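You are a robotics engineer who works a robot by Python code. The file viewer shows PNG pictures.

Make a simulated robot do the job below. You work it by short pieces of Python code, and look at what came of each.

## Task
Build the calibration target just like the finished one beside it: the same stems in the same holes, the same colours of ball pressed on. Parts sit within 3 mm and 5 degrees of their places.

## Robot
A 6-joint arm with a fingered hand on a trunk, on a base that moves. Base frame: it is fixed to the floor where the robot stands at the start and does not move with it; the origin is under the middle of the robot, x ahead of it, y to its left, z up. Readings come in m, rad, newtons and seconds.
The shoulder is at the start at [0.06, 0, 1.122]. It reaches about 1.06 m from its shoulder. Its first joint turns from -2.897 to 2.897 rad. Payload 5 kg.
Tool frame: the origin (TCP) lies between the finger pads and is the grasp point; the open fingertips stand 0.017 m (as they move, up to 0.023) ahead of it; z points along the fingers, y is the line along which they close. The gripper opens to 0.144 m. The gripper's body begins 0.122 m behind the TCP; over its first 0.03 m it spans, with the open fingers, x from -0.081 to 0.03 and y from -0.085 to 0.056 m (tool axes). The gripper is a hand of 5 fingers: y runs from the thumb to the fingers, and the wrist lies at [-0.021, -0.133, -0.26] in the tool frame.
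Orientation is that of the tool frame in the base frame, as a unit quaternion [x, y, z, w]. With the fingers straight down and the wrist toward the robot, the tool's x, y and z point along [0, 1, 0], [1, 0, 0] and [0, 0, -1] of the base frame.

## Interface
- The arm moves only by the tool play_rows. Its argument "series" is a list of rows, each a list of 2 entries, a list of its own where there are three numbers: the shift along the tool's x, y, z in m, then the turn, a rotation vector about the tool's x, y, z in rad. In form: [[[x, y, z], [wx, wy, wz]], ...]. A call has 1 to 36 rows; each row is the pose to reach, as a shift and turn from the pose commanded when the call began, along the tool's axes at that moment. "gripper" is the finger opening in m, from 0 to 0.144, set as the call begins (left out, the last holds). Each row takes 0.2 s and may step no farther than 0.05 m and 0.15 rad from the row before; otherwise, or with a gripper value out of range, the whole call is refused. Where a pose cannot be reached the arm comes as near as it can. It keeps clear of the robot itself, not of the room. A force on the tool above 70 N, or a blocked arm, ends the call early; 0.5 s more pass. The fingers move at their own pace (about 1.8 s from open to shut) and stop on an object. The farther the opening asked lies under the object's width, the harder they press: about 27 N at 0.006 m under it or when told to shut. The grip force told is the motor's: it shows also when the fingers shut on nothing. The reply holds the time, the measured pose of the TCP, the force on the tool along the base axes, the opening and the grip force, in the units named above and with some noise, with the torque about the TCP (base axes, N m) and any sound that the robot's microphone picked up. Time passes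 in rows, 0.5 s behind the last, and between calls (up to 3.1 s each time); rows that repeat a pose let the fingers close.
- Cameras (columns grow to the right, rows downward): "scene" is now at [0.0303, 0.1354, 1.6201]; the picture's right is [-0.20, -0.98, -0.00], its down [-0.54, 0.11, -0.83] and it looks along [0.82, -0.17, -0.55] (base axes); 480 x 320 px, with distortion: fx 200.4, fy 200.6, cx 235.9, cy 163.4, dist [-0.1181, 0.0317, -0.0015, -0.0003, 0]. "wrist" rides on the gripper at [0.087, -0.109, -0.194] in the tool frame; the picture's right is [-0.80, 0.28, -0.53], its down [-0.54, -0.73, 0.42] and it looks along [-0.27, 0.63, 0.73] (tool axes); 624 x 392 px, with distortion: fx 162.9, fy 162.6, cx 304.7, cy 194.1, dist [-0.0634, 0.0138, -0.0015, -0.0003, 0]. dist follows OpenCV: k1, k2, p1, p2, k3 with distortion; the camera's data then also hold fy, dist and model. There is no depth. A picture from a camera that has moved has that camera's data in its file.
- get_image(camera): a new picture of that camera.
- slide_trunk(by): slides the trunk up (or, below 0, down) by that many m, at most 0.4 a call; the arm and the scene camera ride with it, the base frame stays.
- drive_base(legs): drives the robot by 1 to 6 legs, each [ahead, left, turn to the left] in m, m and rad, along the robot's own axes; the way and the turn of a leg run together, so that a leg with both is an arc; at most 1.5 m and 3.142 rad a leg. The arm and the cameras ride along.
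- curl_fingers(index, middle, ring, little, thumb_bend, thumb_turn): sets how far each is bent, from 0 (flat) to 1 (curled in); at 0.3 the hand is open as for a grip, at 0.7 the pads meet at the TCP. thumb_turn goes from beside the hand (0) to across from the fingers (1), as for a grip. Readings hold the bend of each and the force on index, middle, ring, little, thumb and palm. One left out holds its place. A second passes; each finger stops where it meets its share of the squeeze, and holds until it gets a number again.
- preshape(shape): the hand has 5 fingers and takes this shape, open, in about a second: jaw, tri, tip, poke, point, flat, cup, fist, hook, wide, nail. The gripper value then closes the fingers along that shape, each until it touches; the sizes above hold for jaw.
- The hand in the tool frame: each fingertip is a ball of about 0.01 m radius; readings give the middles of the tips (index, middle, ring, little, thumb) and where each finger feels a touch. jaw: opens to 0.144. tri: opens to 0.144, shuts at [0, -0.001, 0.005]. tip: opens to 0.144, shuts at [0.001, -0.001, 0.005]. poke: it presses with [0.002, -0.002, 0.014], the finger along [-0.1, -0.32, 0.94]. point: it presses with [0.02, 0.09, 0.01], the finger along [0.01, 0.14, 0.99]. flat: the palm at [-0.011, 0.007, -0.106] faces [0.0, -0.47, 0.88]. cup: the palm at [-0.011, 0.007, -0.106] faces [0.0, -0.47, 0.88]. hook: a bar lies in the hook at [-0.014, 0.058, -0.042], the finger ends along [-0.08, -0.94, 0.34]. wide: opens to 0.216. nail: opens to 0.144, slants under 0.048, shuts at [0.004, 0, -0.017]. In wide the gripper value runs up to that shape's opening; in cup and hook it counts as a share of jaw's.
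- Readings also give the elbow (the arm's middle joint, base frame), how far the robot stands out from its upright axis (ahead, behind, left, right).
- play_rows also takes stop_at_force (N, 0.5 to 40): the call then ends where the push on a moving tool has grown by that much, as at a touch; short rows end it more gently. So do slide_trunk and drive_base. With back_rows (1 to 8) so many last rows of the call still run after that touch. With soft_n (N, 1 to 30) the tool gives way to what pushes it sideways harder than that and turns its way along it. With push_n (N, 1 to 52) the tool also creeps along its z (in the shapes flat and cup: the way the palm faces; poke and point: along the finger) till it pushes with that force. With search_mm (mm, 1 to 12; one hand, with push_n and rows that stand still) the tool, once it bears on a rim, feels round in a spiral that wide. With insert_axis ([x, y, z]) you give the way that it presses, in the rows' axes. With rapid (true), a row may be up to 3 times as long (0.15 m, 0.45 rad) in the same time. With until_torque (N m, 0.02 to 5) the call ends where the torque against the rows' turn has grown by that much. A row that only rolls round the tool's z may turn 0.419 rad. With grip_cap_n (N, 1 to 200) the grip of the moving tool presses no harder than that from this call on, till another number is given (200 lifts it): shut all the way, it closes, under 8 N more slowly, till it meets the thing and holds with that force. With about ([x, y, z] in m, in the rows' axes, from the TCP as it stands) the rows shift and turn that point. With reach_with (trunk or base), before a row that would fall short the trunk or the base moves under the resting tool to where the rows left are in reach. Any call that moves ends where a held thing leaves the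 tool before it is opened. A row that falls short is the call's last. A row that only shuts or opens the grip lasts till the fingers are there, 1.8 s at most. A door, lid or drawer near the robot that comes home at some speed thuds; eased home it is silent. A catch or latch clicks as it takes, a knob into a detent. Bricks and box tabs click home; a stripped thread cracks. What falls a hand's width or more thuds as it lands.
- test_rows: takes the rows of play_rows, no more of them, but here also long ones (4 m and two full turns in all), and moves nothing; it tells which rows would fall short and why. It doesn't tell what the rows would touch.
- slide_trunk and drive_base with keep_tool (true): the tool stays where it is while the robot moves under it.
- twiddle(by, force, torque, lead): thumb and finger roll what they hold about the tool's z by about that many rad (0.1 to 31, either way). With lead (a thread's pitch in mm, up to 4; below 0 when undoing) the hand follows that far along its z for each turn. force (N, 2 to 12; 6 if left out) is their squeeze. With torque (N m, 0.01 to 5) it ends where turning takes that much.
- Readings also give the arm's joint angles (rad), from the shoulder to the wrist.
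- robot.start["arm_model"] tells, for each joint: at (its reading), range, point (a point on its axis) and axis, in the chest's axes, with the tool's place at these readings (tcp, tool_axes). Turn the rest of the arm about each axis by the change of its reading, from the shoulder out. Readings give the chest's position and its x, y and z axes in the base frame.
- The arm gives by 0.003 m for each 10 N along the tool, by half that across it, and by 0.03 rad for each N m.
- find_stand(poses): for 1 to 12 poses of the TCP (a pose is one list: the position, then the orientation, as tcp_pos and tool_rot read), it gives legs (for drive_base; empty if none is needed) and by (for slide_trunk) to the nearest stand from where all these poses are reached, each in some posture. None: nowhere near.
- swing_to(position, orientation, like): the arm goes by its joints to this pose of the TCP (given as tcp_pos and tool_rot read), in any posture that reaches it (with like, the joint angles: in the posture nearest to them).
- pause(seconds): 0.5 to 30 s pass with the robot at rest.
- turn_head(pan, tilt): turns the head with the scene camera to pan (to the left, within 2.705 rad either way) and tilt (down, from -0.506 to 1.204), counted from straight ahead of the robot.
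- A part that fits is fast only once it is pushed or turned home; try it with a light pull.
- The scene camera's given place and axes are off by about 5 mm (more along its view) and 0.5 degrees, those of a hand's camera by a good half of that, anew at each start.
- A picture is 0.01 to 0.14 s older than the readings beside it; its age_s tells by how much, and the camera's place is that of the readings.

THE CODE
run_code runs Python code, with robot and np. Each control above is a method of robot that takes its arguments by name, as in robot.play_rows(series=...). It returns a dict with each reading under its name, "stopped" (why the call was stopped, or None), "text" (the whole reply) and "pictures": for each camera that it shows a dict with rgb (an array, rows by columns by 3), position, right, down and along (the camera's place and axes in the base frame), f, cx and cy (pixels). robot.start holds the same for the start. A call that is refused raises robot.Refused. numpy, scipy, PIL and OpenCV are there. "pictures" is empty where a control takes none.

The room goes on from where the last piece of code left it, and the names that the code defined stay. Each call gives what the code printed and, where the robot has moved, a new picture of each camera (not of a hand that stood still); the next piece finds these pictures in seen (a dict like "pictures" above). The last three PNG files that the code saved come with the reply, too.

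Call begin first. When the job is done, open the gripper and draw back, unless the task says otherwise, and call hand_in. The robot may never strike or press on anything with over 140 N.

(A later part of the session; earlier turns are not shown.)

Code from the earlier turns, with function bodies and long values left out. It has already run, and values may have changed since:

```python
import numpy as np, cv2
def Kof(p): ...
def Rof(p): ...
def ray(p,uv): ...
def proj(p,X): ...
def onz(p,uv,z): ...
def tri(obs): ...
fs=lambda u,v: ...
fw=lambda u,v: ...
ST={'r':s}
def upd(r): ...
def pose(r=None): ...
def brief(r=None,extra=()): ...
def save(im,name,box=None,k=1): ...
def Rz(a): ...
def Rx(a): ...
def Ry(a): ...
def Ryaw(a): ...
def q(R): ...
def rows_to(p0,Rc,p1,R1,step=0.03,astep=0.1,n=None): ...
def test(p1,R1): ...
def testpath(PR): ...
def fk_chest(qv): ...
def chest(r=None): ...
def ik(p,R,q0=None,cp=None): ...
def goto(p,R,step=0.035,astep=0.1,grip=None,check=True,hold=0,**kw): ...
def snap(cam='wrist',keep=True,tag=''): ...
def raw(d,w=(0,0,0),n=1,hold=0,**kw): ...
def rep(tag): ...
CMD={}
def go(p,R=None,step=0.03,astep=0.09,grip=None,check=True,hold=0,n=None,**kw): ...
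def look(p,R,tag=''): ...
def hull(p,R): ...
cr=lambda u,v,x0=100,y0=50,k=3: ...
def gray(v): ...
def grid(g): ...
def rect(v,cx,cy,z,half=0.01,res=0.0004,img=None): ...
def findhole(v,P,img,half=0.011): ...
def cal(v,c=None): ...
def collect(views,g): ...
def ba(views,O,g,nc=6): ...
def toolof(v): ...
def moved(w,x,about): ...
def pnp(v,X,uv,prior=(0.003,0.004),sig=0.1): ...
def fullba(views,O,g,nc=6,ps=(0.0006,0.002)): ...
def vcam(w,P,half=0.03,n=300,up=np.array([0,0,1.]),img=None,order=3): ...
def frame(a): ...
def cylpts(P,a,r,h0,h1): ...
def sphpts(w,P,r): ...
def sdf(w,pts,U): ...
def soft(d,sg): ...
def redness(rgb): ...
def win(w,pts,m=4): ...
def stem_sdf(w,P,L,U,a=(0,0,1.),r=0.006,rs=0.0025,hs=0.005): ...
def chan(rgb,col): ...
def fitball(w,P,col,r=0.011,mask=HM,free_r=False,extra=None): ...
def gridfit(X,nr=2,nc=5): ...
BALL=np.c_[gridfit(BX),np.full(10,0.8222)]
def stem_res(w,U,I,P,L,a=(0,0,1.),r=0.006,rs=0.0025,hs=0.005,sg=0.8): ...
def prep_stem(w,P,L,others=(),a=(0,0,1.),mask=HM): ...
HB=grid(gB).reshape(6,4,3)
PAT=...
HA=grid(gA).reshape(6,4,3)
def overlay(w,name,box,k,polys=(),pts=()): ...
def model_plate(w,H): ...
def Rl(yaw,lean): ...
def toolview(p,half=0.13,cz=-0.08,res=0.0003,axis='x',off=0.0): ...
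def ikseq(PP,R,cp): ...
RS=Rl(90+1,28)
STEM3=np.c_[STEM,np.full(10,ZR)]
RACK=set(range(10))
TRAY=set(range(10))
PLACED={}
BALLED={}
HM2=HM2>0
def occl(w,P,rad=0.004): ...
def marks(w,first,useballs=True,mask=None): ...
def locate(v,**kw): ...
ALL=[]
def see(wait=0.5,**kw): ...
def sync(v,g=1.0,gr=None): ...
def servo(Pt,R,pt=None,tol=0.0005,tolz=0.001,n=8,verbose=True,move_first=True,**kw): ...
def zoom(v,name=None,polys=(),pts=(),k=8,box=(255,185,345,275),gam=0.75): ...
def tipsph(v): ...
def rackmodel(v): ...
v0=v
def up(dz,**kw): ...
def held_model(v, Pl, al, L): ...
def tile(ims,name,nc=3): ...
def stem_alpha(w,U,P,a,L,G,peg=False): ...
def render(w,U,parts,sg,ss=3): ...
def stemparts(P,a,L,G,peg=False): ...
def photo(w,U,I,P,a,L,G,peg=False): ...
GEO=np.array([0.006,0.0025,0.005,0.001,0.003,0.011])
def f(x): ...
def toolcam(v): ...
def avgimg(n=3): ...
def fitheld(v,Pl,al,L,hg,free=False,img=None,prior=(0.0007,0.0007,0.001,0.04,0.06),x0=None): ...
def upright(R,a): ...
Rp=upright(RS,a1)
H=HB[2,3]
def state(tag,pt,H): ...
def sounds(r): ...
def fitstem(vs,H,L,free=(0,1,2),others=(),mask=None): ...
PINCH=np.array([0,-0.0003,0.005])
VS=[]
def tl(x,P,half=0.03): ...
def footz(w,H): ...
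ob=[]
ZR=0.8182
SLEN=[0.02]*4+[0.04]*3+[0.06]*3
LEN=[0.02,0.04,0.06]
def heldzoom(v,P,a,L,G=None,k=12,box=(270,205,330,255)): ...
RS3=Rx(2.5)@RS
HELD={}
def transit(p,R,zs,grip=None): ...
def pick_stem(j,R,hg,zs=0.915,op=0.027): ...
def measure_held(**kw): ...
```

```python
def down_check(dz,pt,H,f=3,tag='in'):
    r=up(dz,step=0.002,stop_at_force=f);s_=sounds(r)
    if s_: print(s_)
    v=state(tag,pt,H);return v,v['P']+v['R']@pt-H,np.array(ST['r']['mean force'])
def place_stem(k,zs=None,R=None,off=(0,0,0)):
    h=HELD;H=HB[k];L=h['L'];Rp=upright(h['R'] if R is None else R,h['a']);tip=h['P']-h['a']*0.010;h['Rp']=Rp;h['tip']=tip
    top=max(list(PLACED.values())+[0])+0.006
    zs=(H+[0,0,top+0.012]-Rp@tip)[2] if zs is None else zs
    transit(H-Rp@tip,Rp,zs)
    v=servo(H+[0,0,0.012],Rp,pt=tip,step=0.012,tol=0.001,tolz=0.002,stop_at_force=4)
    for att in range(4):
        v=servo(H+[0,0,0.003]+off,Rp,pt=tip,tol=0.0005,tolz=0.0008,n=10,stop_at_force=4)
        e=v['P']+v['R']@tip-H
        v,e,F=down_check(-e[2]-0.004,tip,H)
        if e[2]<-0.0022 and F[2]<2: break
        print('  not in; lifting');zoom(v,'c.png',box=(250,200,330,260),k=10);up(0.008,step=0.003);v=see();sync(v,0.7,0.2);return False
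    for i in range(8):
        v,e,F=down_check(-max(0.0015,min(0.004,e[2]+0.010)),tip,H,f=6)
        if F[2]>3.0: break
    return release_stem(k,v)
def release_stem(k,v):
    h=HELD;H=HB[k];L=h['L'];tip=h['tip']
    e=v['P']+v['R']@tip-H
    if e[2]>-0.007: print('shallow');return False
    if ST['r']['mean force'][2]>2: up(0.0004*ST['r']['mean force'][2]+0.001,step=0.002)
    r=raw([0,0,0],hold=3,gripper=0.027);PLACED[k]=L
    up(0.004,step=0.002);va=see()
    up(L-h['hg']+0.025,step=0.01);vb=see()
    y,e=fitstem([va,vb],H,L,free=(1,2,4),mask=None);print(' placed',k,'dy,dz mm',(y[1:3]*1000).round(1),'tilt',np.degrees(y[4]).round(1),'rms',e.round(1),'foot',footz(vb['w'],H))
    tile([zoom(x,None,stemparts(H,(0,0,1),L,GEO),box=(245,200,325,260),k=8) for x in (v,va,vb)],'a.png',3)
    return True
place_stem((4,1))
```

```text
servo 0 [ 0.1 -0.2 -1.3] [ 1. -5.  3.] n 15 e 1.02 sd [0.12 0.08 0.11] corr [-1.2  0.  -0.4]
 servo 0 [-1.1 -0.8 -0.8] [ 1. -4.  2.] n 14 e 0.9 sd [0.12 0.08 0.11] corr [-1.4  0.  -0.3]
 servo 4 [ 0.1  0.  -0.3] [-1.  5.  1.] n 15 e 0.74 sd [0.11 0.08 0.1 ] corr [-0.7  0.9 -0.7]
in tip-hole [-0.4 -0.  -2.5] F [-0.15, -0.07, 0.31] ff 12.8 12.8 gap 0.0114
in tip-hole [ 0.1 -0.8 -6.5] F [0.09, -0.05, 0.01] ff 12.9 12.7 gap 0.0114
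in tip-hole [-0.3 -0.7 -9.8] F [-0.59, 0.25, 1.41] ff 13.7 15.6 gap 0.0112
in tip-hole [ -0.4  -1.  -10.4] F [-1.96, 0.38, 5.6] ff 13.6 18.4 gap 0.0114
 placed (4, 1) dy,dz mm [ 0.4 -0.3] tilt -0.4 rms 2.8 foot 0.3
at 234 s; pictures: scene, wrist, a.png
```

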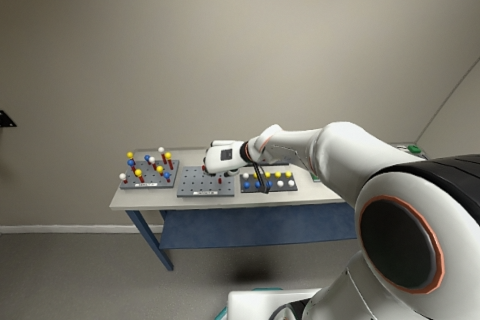

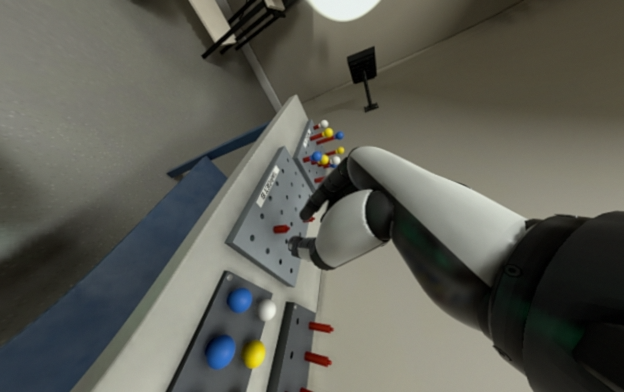

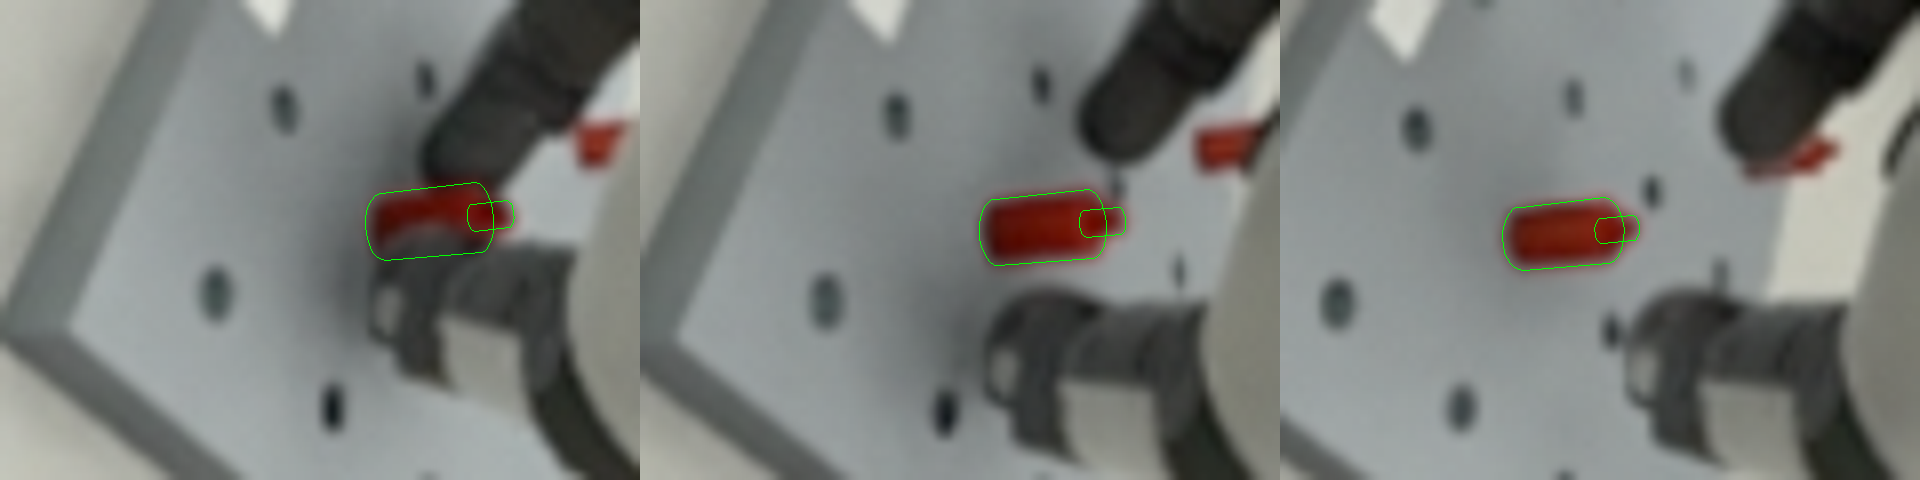

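```python
PINCH=np.array([0,0.0007,0.005])
pick_stem(2,RS3,0.017);measure_held()
```

```text
servo 0 [-1.4 -1.9 -0.1] [-3.  1. -3.] n 23 e 0.51 sd [0.12 0.15 0.26] corr [-0.3 -1.   1.7]
 servo 1 [-0.2  0.4  0.2] [-2.  0. -3.] n 20 e 0.35 sd [0.13 0.15 0.27] corr [-0.4 -0.6  1.6]
 servo 0 [-0.6  0.6  0.5] [-3.  0. -4.] n 20 e 0.44 sd [0.11 0.16 0.22] corr [-2.3  0.4  1.1]
 servo 2 [0.5 0.2 0.7] [2. 2. 3.] n 19 e 0.6 sd [0.1  0.18 0.23] corr [-0.7  0.7  0.5]
 stem y offset in rack -0.1
 grip 0.0104 [13.4, 0.0, 0.0, 0.1, 13.5, 0.1] [[0.0018, 0.0064, 0.0049], None, None, None, [0.0016, -0.0054, 0.0052]] [-0.07, 0.0, 0.02]
  held: shift [-0.42  2.15  3.35] tilt deg [4.6 6.5] thumb [-1.42] rms 8.5 sd [0.74 0.61 0.73] [1.9 1.5]
  held: shift [-0.24  1.55  1.19] tilt deg [1.2 1.4] thumb [-1.94] rms 3.4 sd [0.64 0.56 0.64] [1.4 1.1]
0.0101 [13.4, 0.0, 0.0, 0.0, 13.6, 0.1] [[0.0023, 0.0073, 0.0037], None, None, None, [0.0011, -0.0059, 0.005]]
at 253 s; pictures: scene, wrist, a.png, b.png
```

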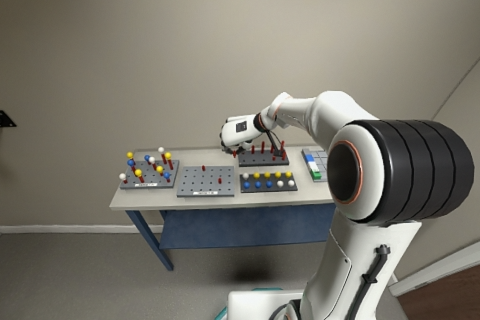

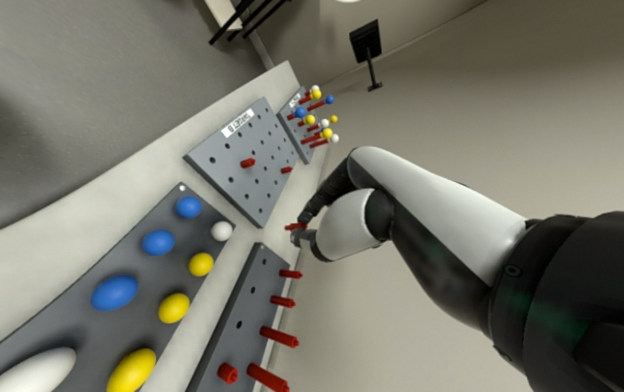

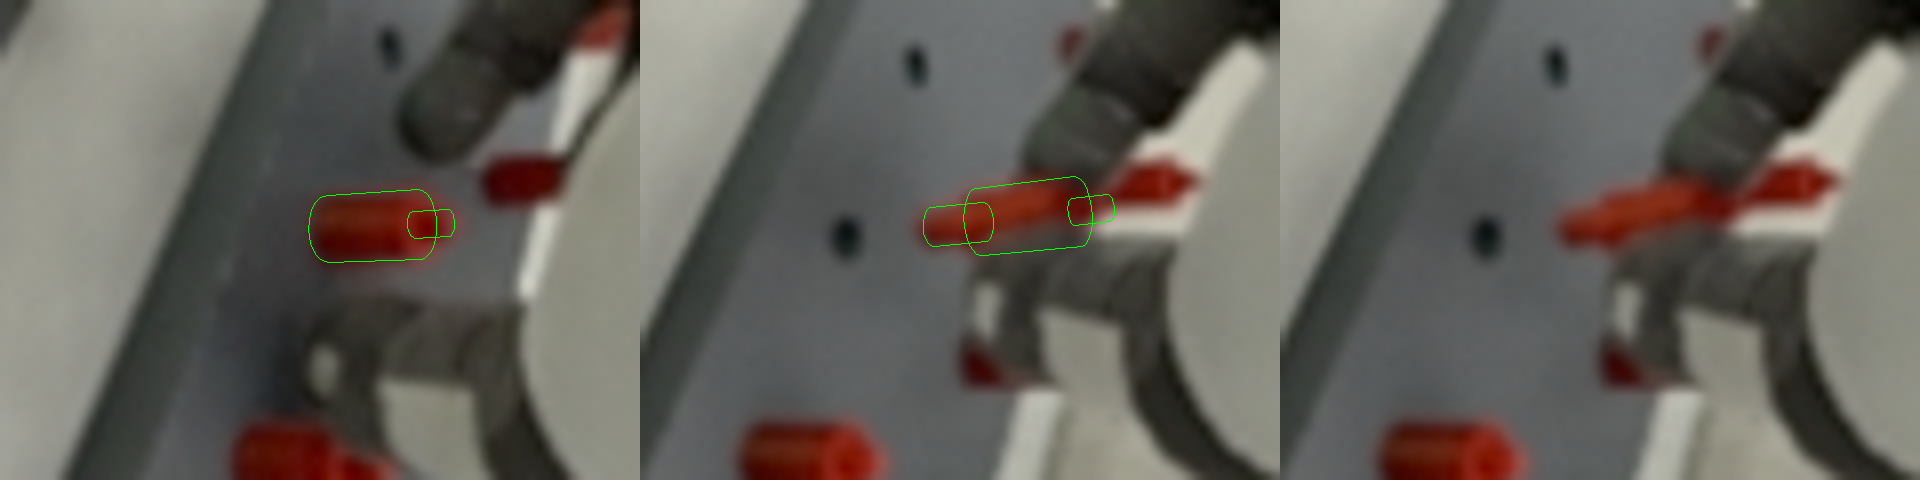

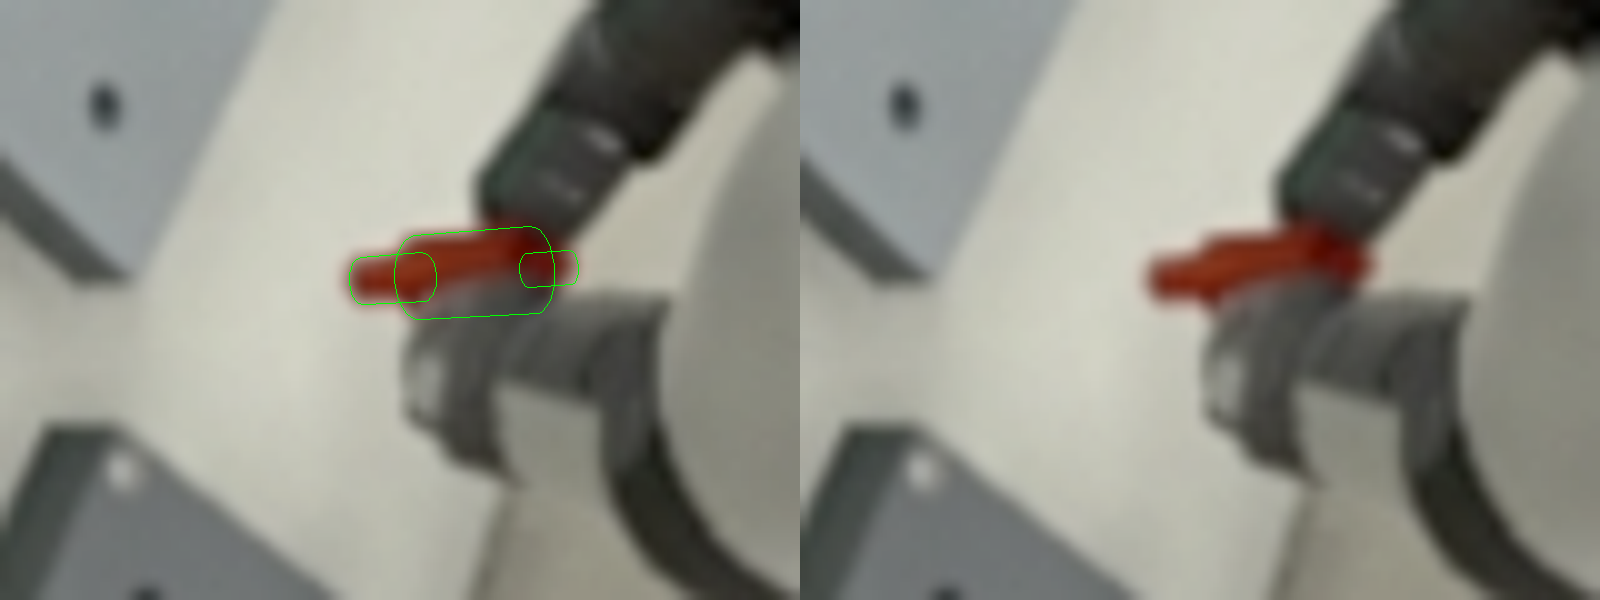

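```python
print(place_stem((5,0)));brief(extra=['joint angles'])
```

```text
servo 0 [1.  1.8 1.5] [ 1. -1. -2.] n 11 e 0.2 sd [0.16 0.13 0.12] corr [0.  0.3 0.4]
 servo 1 [ 0.4  0.4 -0.1] [ 0. -0. -2.] n 12 e 0.52 sd [0.17 0.12 0.13] corr [-0.6  0.6  0.5]
 servo 0 [-0.1 -0.6  0.2] [-0. -3. -3.] n 11 e 0.36 sd [0.18 0.12 0.14] corr [-0.4 -0.4  0.9]
 servo 1 [ 0.3  0.1 -0.4] [-1. -2.  6.] n 9 e 0.26 sd [0.17 0.13 0.13] corr [-0.6  0.   0.1]
in tip-hole [ 1.  -0.1 -3.2] F [-0.65, 0.21, -0.14] ff 13.2 13.4 gap 0.0097
in tip-hole [ 0.9 -0.5 -7.3] F [-0.16, 1.18, 0.05] ff 13.6 12.9 gap 0.0097
in tip-hole [ 0.  -0.8 -9.4] F [0.14, 1.24, 0.25] ff 13.9 12.5 gap 0.0097
in tip-hole [ 0.6 -0.4 -9.9] F [-0.23, 0.22, 2.7] ff 13.5 13.6 gap 0.0098
in tip-hole [  0.8  -0.3 -10.2] F [0.35, -0.74, 6.03] ff 13.3 14.0 gap 0.01
 placed (5, 0) dy,dz mm [-0.2  0.4] tilt 1.6 rms 6.5 foot 0.5
True
{'t': 272.4, 'stopped': None, 'tcp_pos': [0.6443, -0.0939, 0.8708], 'tool_rot': [-0.004, 0.967, 0.038, 0.252], 'contact_force': [0.6, -0.7, 0.0], 'ft_torque': [-0.01, -0.01, 0.0], 'finger_gap': 0.0281, 'gripper_force': 0.1, 'finger forces': [0.1, 0.1, 0.0, 0.0, 0.0, 0.1], 'joint angles': [-0.082, -0.141, 0.0, 2.286, 0.862, 0.915, -2.663]}
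at 272 s; pictures: scene, wrist, a.png
```

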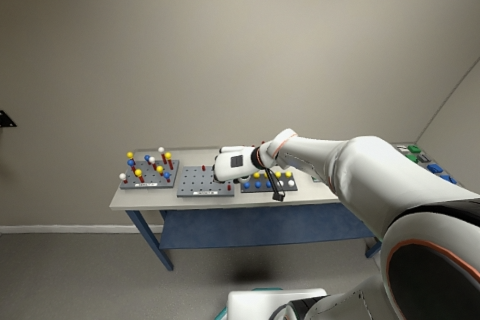

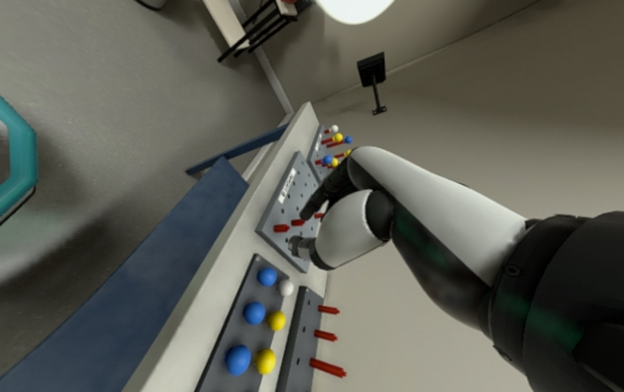

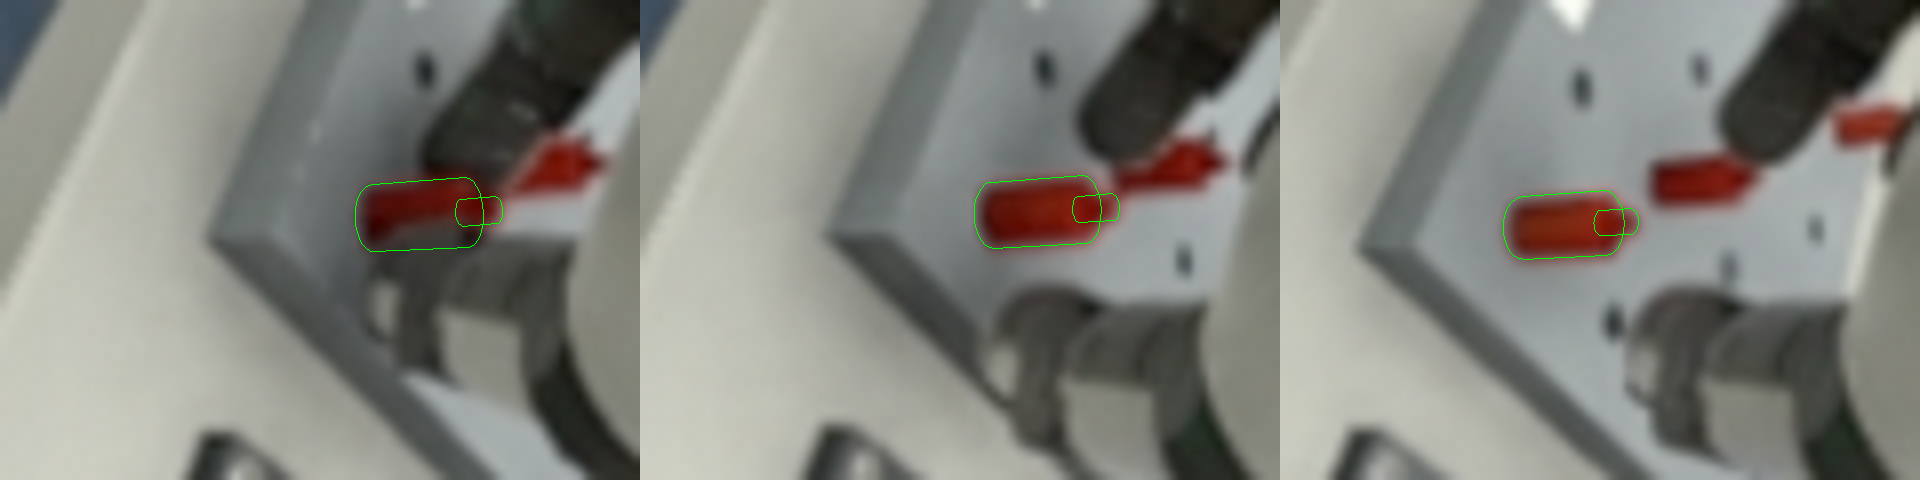

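```python
def handcaps(gap):
    d=(gap-0.030)*1000/2
    ch=[[(0,24.5+d,6,10),(3,35+0.85*d,-10,10.5),(7,48+0.55*d,-44,11),(10,42,-110,13)],
        [(0,-26.5-d,4,10.5),(0,-42-0.85*d,-22,12),(0,-52-0.5*d,-68,17),(0,-42,-130,24)],
        [(-12,-5,-67,10),(-14,3,-43,10),(-15,38,-48,11),(-15,42,-110,12)],
        [(-35,-11,-78,10),(-37,0,-50,10),(-38,35,-52,11),(-38,40,-112,12)],
        [(-52,-11,-87,10),(-60,0,-62,10),(-68,30,-62,12),(-68,35,-115,14)],
        [(87,-109,-194,35),(0,-90,-200,40),(-21,-133,-260,60)]]
    out=[];nm=[]
    for k,c in enumerate(ch):
        c=np.array(c,float)/1000
        for i in range(len(c)-1):
            for t in np.linspace(0,1,9): out.append(c[i]*(1-t)+c[i+1]*t);nm.append(['index','thumb','middle','ring','little','cam'][k]+str(i))
    return np.array(out),nm
def obstacles(rack=None,placed=None,balled=None,tray=None):
    rack=RACK if rack is None else rack;placed=PLACED if placed is None else placed;balled=BALLED if balled is None else balled;tray=TRAY if tray is None else tray
    O=[]
    def stem(n,P,L,ball):
        O.append((n,P,L,0.006));O.append((n,P,L+0.006,0.0025))
        if ball: O.append((n,P+[0,0,L+0.016],None,0.012))
    for j in rack: stem(('R',j),STEM3[j],SLEN[j],False)
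    for k,(l,c_) in PAT.items(): stem(('A',k),HA[k],LEN[l],True)
    for k,L in placed.items(): stem(('B',k),HB[k],L,k in balled)
    for j in tray: O.append((('T',j),BALL[j],None,0.012))
    return O
def clear(G,R,gap,O,skip=None,lift=0.05):
    C,nm=handcaps(gap);best={}
    for dz in np.arange(0,lift+1e-9,0.005):
        X=(C[:,:3]-PINCH)@R.T+G+[0,0,dz]
        for n,P,L,r in O:
            if n==skip: continue
            if L is None: d=np.linalg.norm(X-P,axis=1)-r
            else: d=np.hypot(np.maximum(np.linalg.norm(X[:,:2]-P[:2],axis=1)-r,0),np.maximum(X[:,2]-P[2]-L,0))
            d=d-C[:,3];i=d.argmin()
            if d[i]<best.get(n,(9,))[0]: best[n]=(d[i],nm[i])
        d=0.925-0.033*(X[:,1]+0.24)-X[:,0]-C[:,3];i=d.argmin()
        if d[i]<best.get('wall',(9,))[0]: best['wall']=(d[i],nm[i])
    return [(n,round(1000*float(b[0]),1),b[1]) for n,b in sorted(best.items(),key=lambda x:x[1][0])[:2]]
def Rg(yaw,lean=28,roll=2.5): return Rz(yaw-90)@Rx(roll)@Ry(-lean)@Ryaw(90)
rack=set(RACK);placed=dict(PLACED)
SEQ=[(4,(0,3),0.033),(3,(0,0),0.017),(5,(3,2),0.033),(7,(4,3),0.05),(6,(2,0),0.033),(8,(5,2),0.05),(9,(1,1),0.05)]
for j,k,hg in SEQ:
    O_=obstacles(rack,placed)
    for yaw in (91,78): print('pick',j,yaw,clear(STEM3[j]+[0,0,hg],Rg(yaw),0.028,O_,('R',j)),ik(STEM3[j]+[0,0,hg],Rg(yaw))[0][6].round(2))
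    rack.discard(j);O_=obstacles(rack,placed)
    for yaw in (91,100): print('   place',k,yaw,clear(HB[k]+[0,0,hg],Rg(yaw,28,4),0.028,O_),ik(HB[k]+[0,0,hg],Rg(yaw,28,4))[0][5:].round(2))
    placed[k]=SLEN[j]
```

```text
pick 4 91 [(('R', 3), 9.1, 'index0'), (('R', 8), 37.4, 'index0')] -2.92
pick 4 78 [(('R', 3), 9.0, 'index0'), (('R', 8), 33.1, 'index0')] -2.73
   place (0, 3) 91 [(('A', (5, 2)), 17.1, 'index0'), (('B', (2, 3)), 27.0, 'thumb0')] [ 0.63 -2.28]
   place (0, 3) 100 [(('A', (5, 2)), 21.4, 'index0'), (('B', (2, 3)), 25.2, 'thumb0')] [ 0.82 -2.46]
pick 3 91 [(('R', 8), 33.6, 'ring1'), (('R', 7), 35.7, 'ring1')] -2.89
pick 3 78 [(('R', 7), 30.8, 'ring1'), (('R', 8), 32.7, 'ring1')] -2.71
   place (0, 0) 91 [(('A', (5, 0)), 40.0, 'index0'), (('A', (5, 2)), 80.9, 'little1')] [ 0.49 -2.38]
   place (0, 0) 100 [(('A', (5, 0)), 42.9, 'index0'), (('A', (5, 2)), 82.7, 'little1')] [ 0.68 -2.54]
pick 5 91 [(('R', 6), -4.1, 'thumb0'), ('wall', 21.3, 'little1')] -2.63
pick 5 78 [(('R', 6), 1.7, 'thumb0'), ('wall', 16.4, 'little1')] -2.4
   place (3, 2) 91 [(('B', (4, 1)), 20.9, 'thumb0'), (('B', (2, 3)), 24.9, 'index0')] [ 0.77 -2.54]
   place (3, 2) 100 [(('B', (4, 1)), 25.6, 'thumb0'), (('B', (2, 3)), 28.1, 'index0')] [ 0.95 -2.68]
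pick 7 91 [(('R', 8), -5.2, 'thumb0'), (('R', 6), 7.4, 'index0')] -2.72
pick 7 78 [(('R', 8), 1.7, 'thumb0'), (('R', 6), 6.8, 'index0')] -2.51
   place (4, 3) 91 [(('B', (3, 2)), 19.3, 'index0'), (('B', (2, 3)), 42.2, 'index0')] [ 0.89 -2.54]
   place (4, 3) 100 [(('B', (3, 2)), 15.9, 'index0'), (('B', (2, 3)), 43.1, 'index0')] [ 1.07 -2.69]
pick 6 91 [('wall', 21.2, 'little1'), (('R', 8), 27.5, 'thumb1')] -2.69
pick 6 78 [('wall', 16.4, 'little1'), (('R', 8), 36.4, 'thumb1')] -2.48
   place (2, 0) 91 [(('B', (0, 0)), 33.2, 'index0'), (('B', (4, 1)), 42.9, 'thumb0')] [ 0.64 -2.46]
   place (2, 0) 100 [(('B', (0, 0)), 34.9, 'index0'), (('B', (4, 1)), 39.7, 'thumb0')] [ 0.83 -2.62]
pick 8 91 [(('R', 9), -5.2, 'thumb0'), ('wall', 21.1, 'little1')] -2.78
pick 8 78 [(('R', 9), 1.7, 'thumb0'), ('wall', 16.3, 'little1')] -2.57
   place (5, 2) 91 [(('B', (4, 3)), 22.1, 'index0'), (('B', (3, 2)), 31.7, 'index0')] [ 0.94 -2.63]
   place (5, 2) 100 [(('B', (4, 3)), 25.5, 'index0'), (('B', (4, 1)), 30.4, 'index0')] [ 1.11 -2.77]
pick 9 91 [('wall', 21.1, 'little1'), (('T', 8), 123.0, 'index1')] -2.83
pick 9 78 [('wall', 16.2, 'little1'), (('T', 9), 120.7, 'thumb1')] -2.63
   place (1, 1) 91 [(('B', (2, 0)), 19.3, 'thumb0'), (('B', (0, 0)), 32.9, 'index0')] [ 0.63 -2.32]
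   place (1, 1) 100 [(('B', (2, 0)), 24.0, 'thumb0'), (('B', (0, 0)), 30.4, 'index0')] [ 0.82 -2.5 ]
at 272 s; pictures: none, as the robot has not moved
```

```python
for j,rack,hg in [(5,{5,6,7,8,9},0.035),(7,{6,7,8,9},0.055),(8,{8,9},0.055),(9,{5,6,7,8,9},0.055),(8,{5,6,7,8},0.055),(7,{5,6,7},0.055),(6,{5,6},0.035)]:
    for yaw in (91,80,68): print(j,rack,yaw,clear(STEM3[j]+[0,0,hg],Rg(yaw),0.026,obstacles(rack),('R',j)))
pick_stem(4,Rg(80),0.032,zs=0.925);measure_held()
```

```text
5 {5, 6, 7, 8, 9} 91 [(('R', 6), -2.7, 'thumb0'), ('wall', 21.3, 'little1')]
5 {5, 6, 7, 8, 9} 80 [(('R', 6), 1.6, 'thumb0'), ('wall', 17.1, 'little1')]
5 {5, 6, 7, 8, 9} 68 [(('R', 6), 7.0, 'thumb0'), ('wall', 13.9, 'little1')]
7 {8, 9, 6, 7} 91 [(('R', 8), -2.7, 'thumb0'), (('R', 6), 11.0, 'index0')]
7 {8, 9, 6, 7} 80 [(('R', 8), 1.6, 'thumb0'), (('R', 6), 10.9, 'index0')]
7 {8, 9, 6, 7} 68 [(('R', 8), 7.0, 'thumb0'), (('R', 6), 12.2, 'index0')]
8 {8, 9} 91 [(('R', 9), -2.7, 'thumb0'), ('wall', 21.1, 'little1')]
8 {8, 9} 80 [(('R', 9), 1.6, 'thumb0'), ('wall', 16.9, 'little1')]
8 {8, 9} 68 [(('R', 9), 7.0, 'thumb0'), ('wall', 13.7, 'little1')]
9 {5, 6, 7, 8, 9} 91 [(('R', 8), 0.7, 'index0'), ('wall', 21.1, 'little1')]
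9 {5, 6, 7, 8, 9} 80 [(('R', 8), -1.7, 'index0'), ('wall', 16.9, 'little1')]
9 {5, 6, 7, 8, 9} 68 [(('R', 8), -2.0, 'index1'), ('wall', 13.7, 'little1')]
8 {8, 5, 6, 7} 91 [(('R', 7), 0.7, 'index0'), ('wall', 21.1, 'little1')]
8 {8, 5, 6, 7} 80 [(('R', 7), -1.7, 'index0'), ('wall', 16.9, 'little1')]
8 {8, 5, 6, 7} 68 [(('R', 7), -2.0, 'index1'), ('wall', 13.7, 'little1')]
7 {5, 6, 7} 91 [(('R', 6), 11.0, 'index0'), ('wall', 21.2, 'little1')]
7 {5, 6, 7} 80 [(('R', 6), 10.9, 'index0'), ('wall', 17.0, 'little1')]
7 {5, 6, 7} 68 [(('R', 6), 12.2, 'index0'), ('wall', 13.8, 'little1')]
6 {5, 6} 91 [(('R', 5), 0.7, 'index0'), ('wall', 21.2, 'little1')]
6 {5, 6} 80 [(('R', 5), -1.7, 'index0'), ('wall', 17.0, 'little1')]
6 {5, 6} 68 [(('R', 5), -2.0, 'index1'), ('wall', 13.8, 'little1')]
 servo 0 [ 1.2 -0.  -1.3] [ 1. -0.  5.] n 16 e 0.45 sd [0.24 0.29 0.47] corr [-0.1 -0.4  0.5]
 servo 0 [ 1.1 -0.5 -1.3] [ 1. -1.  6.] n 14 e 0.58 sd [0.22 0.34 0.41] corr [ 0.8 -1.3  0.2]
 servo 1 [-0.3  0.2  0.3] [ 0.  0. -4.] n 14 e 0.53 sd [0.23 0.36 0.46] corr [ 0.3 -0.9  0.5]
 stem y offset in rack -0.4
 grip 0.0099 [13.1, 0.0, 0.0, 0.0, 13.0, 0.0] [[0.0013, 0.0056, 0.0045], None, None, None, [0.001, -0.0069, 0.0043]] [-0.17, 0.29, 0.12]
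  held: shift [-0.06 -0.1   0.18] tilt deg [-0.5  1.1] thumb [-0.12] rms 5.3 sd [0.53 0.39 0.46] [0.7 0.5]
  held: shift [0.24 0.06 0.39] tilt deg [0.6 1.3] thumb [-0.38] rms 5.3 sd [0.55 0.4  0.47] [0.7 0.6]
0.0099 [13.3, 0.0, 0.0, 0.1, 13.3, 0.0] [[0.0011, 0.0059, 0.0048], None, None, None, [0.0007, -0.0068, 0.0047]]
at 291 s; pictures: scene, wrist, a.png, b.png
```

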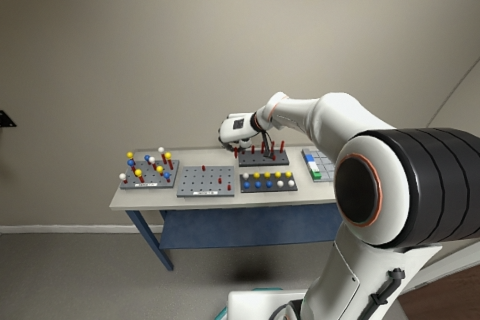

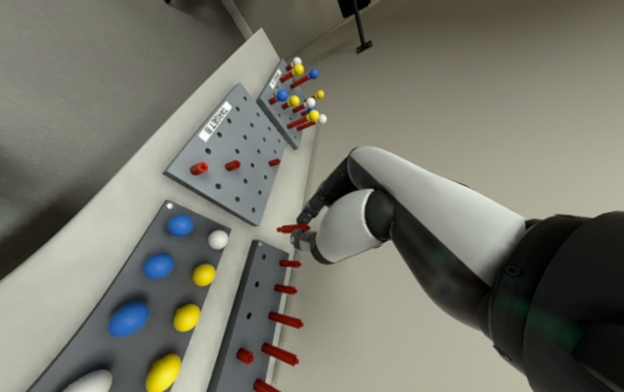

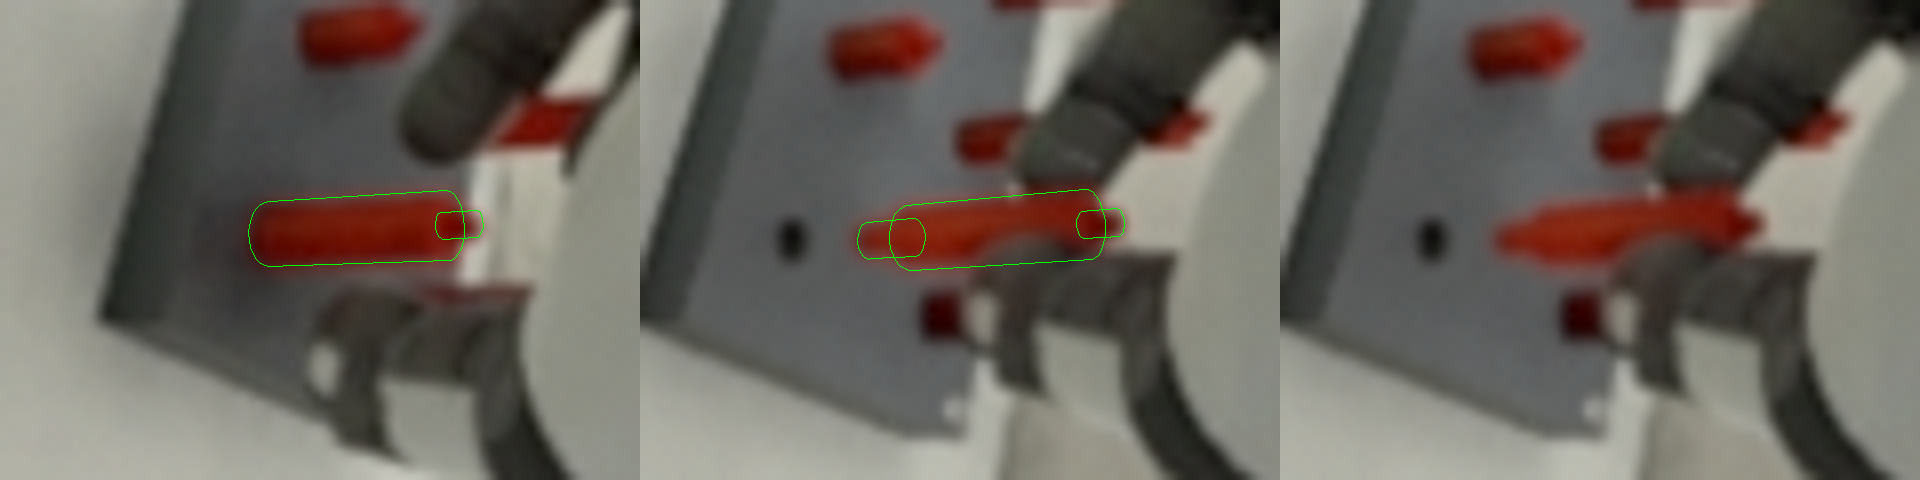

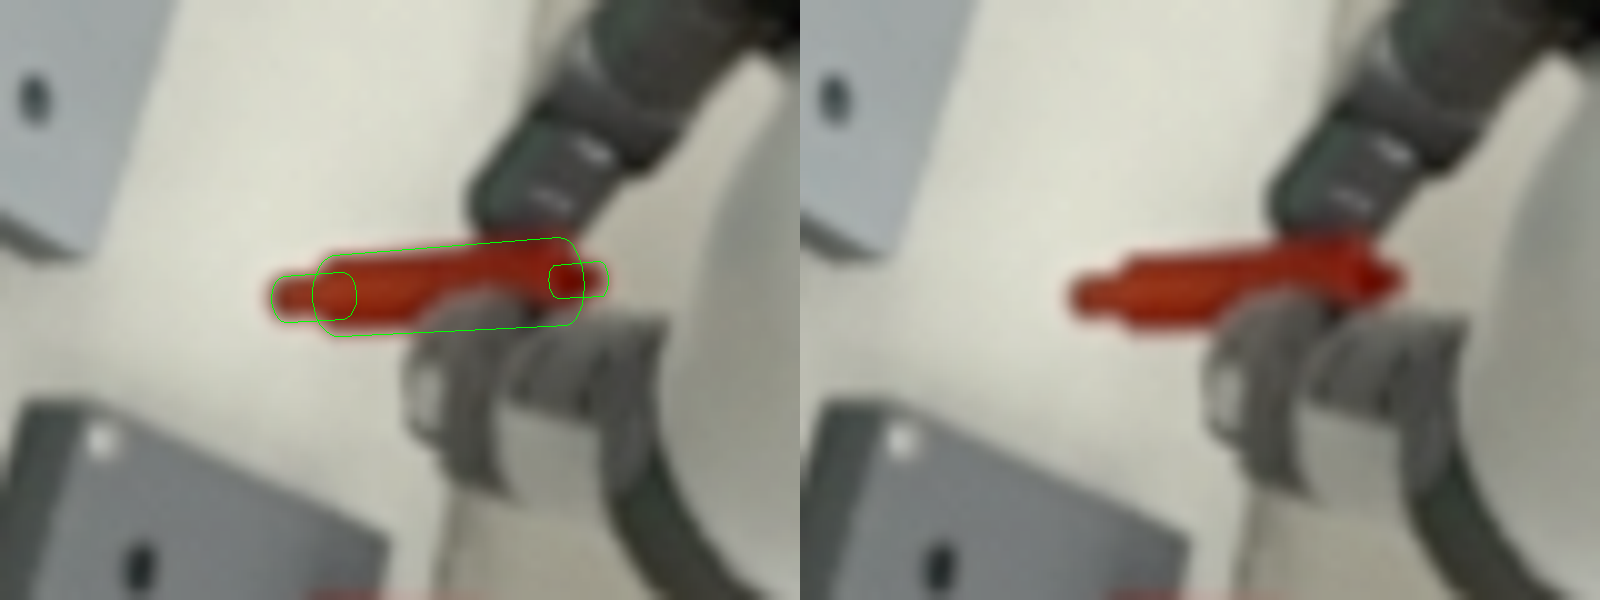

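```python
print(place_stem((0,3),R=Rg(95)));brief(extra=['joint angles'])
```

```text
servo 0 [ 0.5 -0.5  0.4] [-1.  3. -6.] n 21 e 0.68 sd [0.06 0.04 0.07] corr [-1.1 -0.2 -1.2]
 servo 0 [ 0.5 -0.5  0.2] [-0.  3. -6.] n 19 e 0.42 sd [0.05 0.04 0.08] corr [-0.  -0.3  0.7]
 servo 2 [-0.3 -0.4  0.7] [-2. -5.  3.] n 19 e 0.4 sd [0.05 0.04 0.08] corr [ 0.  -1.1  1.6]
in tip-hole [ 0.1 -0.7 -4.3] F [0.67, 0.88, 0.52] ff 13.6 12.9 gap 0.0099
in tip-hole [ 0.8  0.5 -7.6] F [0.06, 0.52, -0.08] ff 13.3 13.3 gap 0.0099
in tip-hole [  0.6   0.5 -10.4] F [0.32, -0.05, 0.12] ff 13.3 13.3 gap 0.0099
in tip-hole [  0.7   0.6 -10.8] F [0.63, -0.07, 3.36] ff 13.7 13.8 gap 0.0099
 placed (0, 3) dy,dz mm [0.3 0.5] tilt -0.1 rms 3.2 foot 0.2
True
{'t': 309.1, 'stopped': None, 'tcp_pos': [0.7513, 0.0907, 0.8892], 'tool_rot': [-0.035, 0.968, 0.042, 0.247], 'contact_force': [0.1, -0.1, -0.3], 'ft_torque': [0.0, 0.01, -0.05], 'finger_gap': 0.0281, 'gripper_force': 0.1, 'finger forces': [0.0, 0.0, 0.1, 0.0, 0.1, 0.0], 'joint angles': [-0.414, 0.258, 0.0, 1.768, 0.771, 0.752, -2.267]}
at 309 s; pictures: scene, wrist, a.png
```

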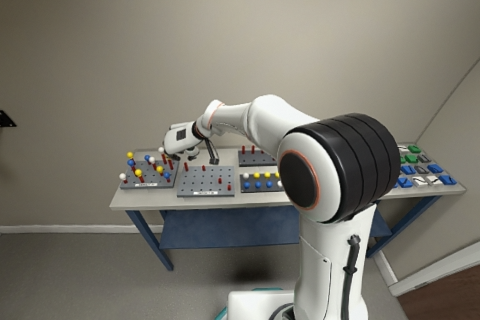

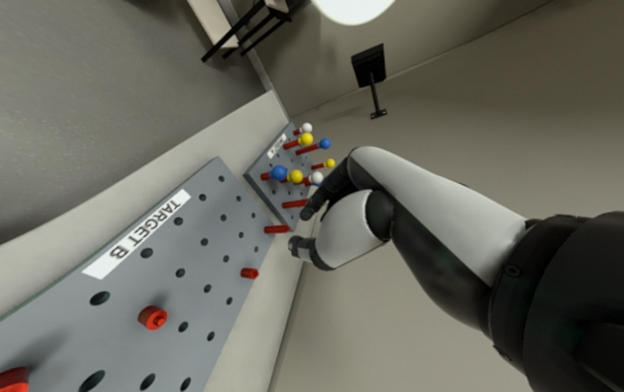

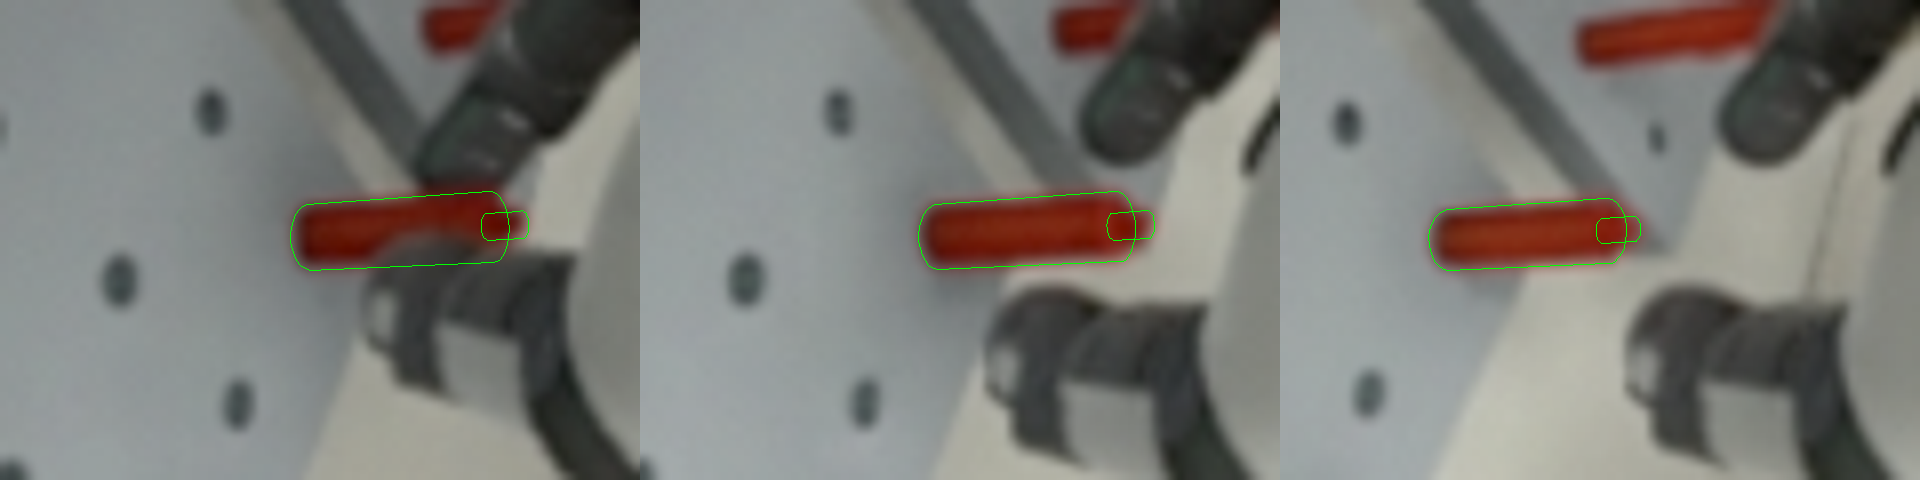

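```python
def measure_held(**kw):
    h=HELD;R=h['R']
    z=0.8182+0.06+h['hg']+0.014
    if CMD['p'][2]<z: go(np.r_[CMD['p'][:2],z])
    go([0.785,-0.135,max(z,CMD['p'][2])],R)
    go([0.785,-0.135,z-0.015],R);v=see()
    P,a,x=fitheld(v,h['Pl'],h['al'],h['L'],h['hg'],img=avgimg(3),**kw);h.update(P=P,a=a)
    tile([heldzoom(v,P,a,h['L'],box=(250,200,330,260),k=10),zoom(v,None,box=(250,200,330,260),k=10)],'b.png',2);print(ST['r']['finger_gap'],ST['r']['finger forces'],ST['r']['touch'])
pick_stem(3,Rg(80),0.017,zs=0.925);measure_held()
```

```text
servo 0 [ 1.1  0.7 -2.5] [-1.  6.  6.] n 20 e 0.63 sd [0.16 0.23 0.33] corr [ 0.2 -1.   1.3]
 servo 2 [ 0.3 -0.9  0.3] [-0. -2. -2.] n 21 e 0.47 sd [0.16 0.19 0.3 ] corr [-1.1 -0.4  0.5]
 servo 0 [-0.5  0.9  0.8] [-0. -2. -2.] n 15 e 0.64 sd [0.16 0.22 0.29] corr [-0.2  0.2  0.4]
 servo 2 [ 0.4  0.2 -0.2] [-0. -1. -2.] n 17 e 0.67 sd [0.16 0.24 0.28] corr [-0.6  0.6 -0.5]
 stem y offset in rack -1.1
 grip 0.0091 [14.0, 0.0, 0.0, 0.1, 13.0, 0.0] [[0.0013, 0.0046, 0.0062], None, None, None, [0.0011, -0.0088, 0.0036]] [0.16, 1.14, -0.14]
  held: shift [ 0.68 -0.99  0.49] tilt deg [2.3 0.9] thumb [0.66] rms 4.2 sd [0.69 0.52 0.58] [1.4 1. ]
  held: shift [ 0.87 -0.77  0.56] tilt deg [2.  1.6] thumb [0.2] rms 4.2 sd [0.73 0.54 0.61] [1.5 1.1]
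0.0083 [13.4, 0.0, 0.0, 0.1, 13.2, 0.0] [[0.002, 0.0051, 0.0065], None, None, None, [0.0002, -0.008, 0.0037]]
at 331 s; pictures: scene, wrist, a.png, b.png
```

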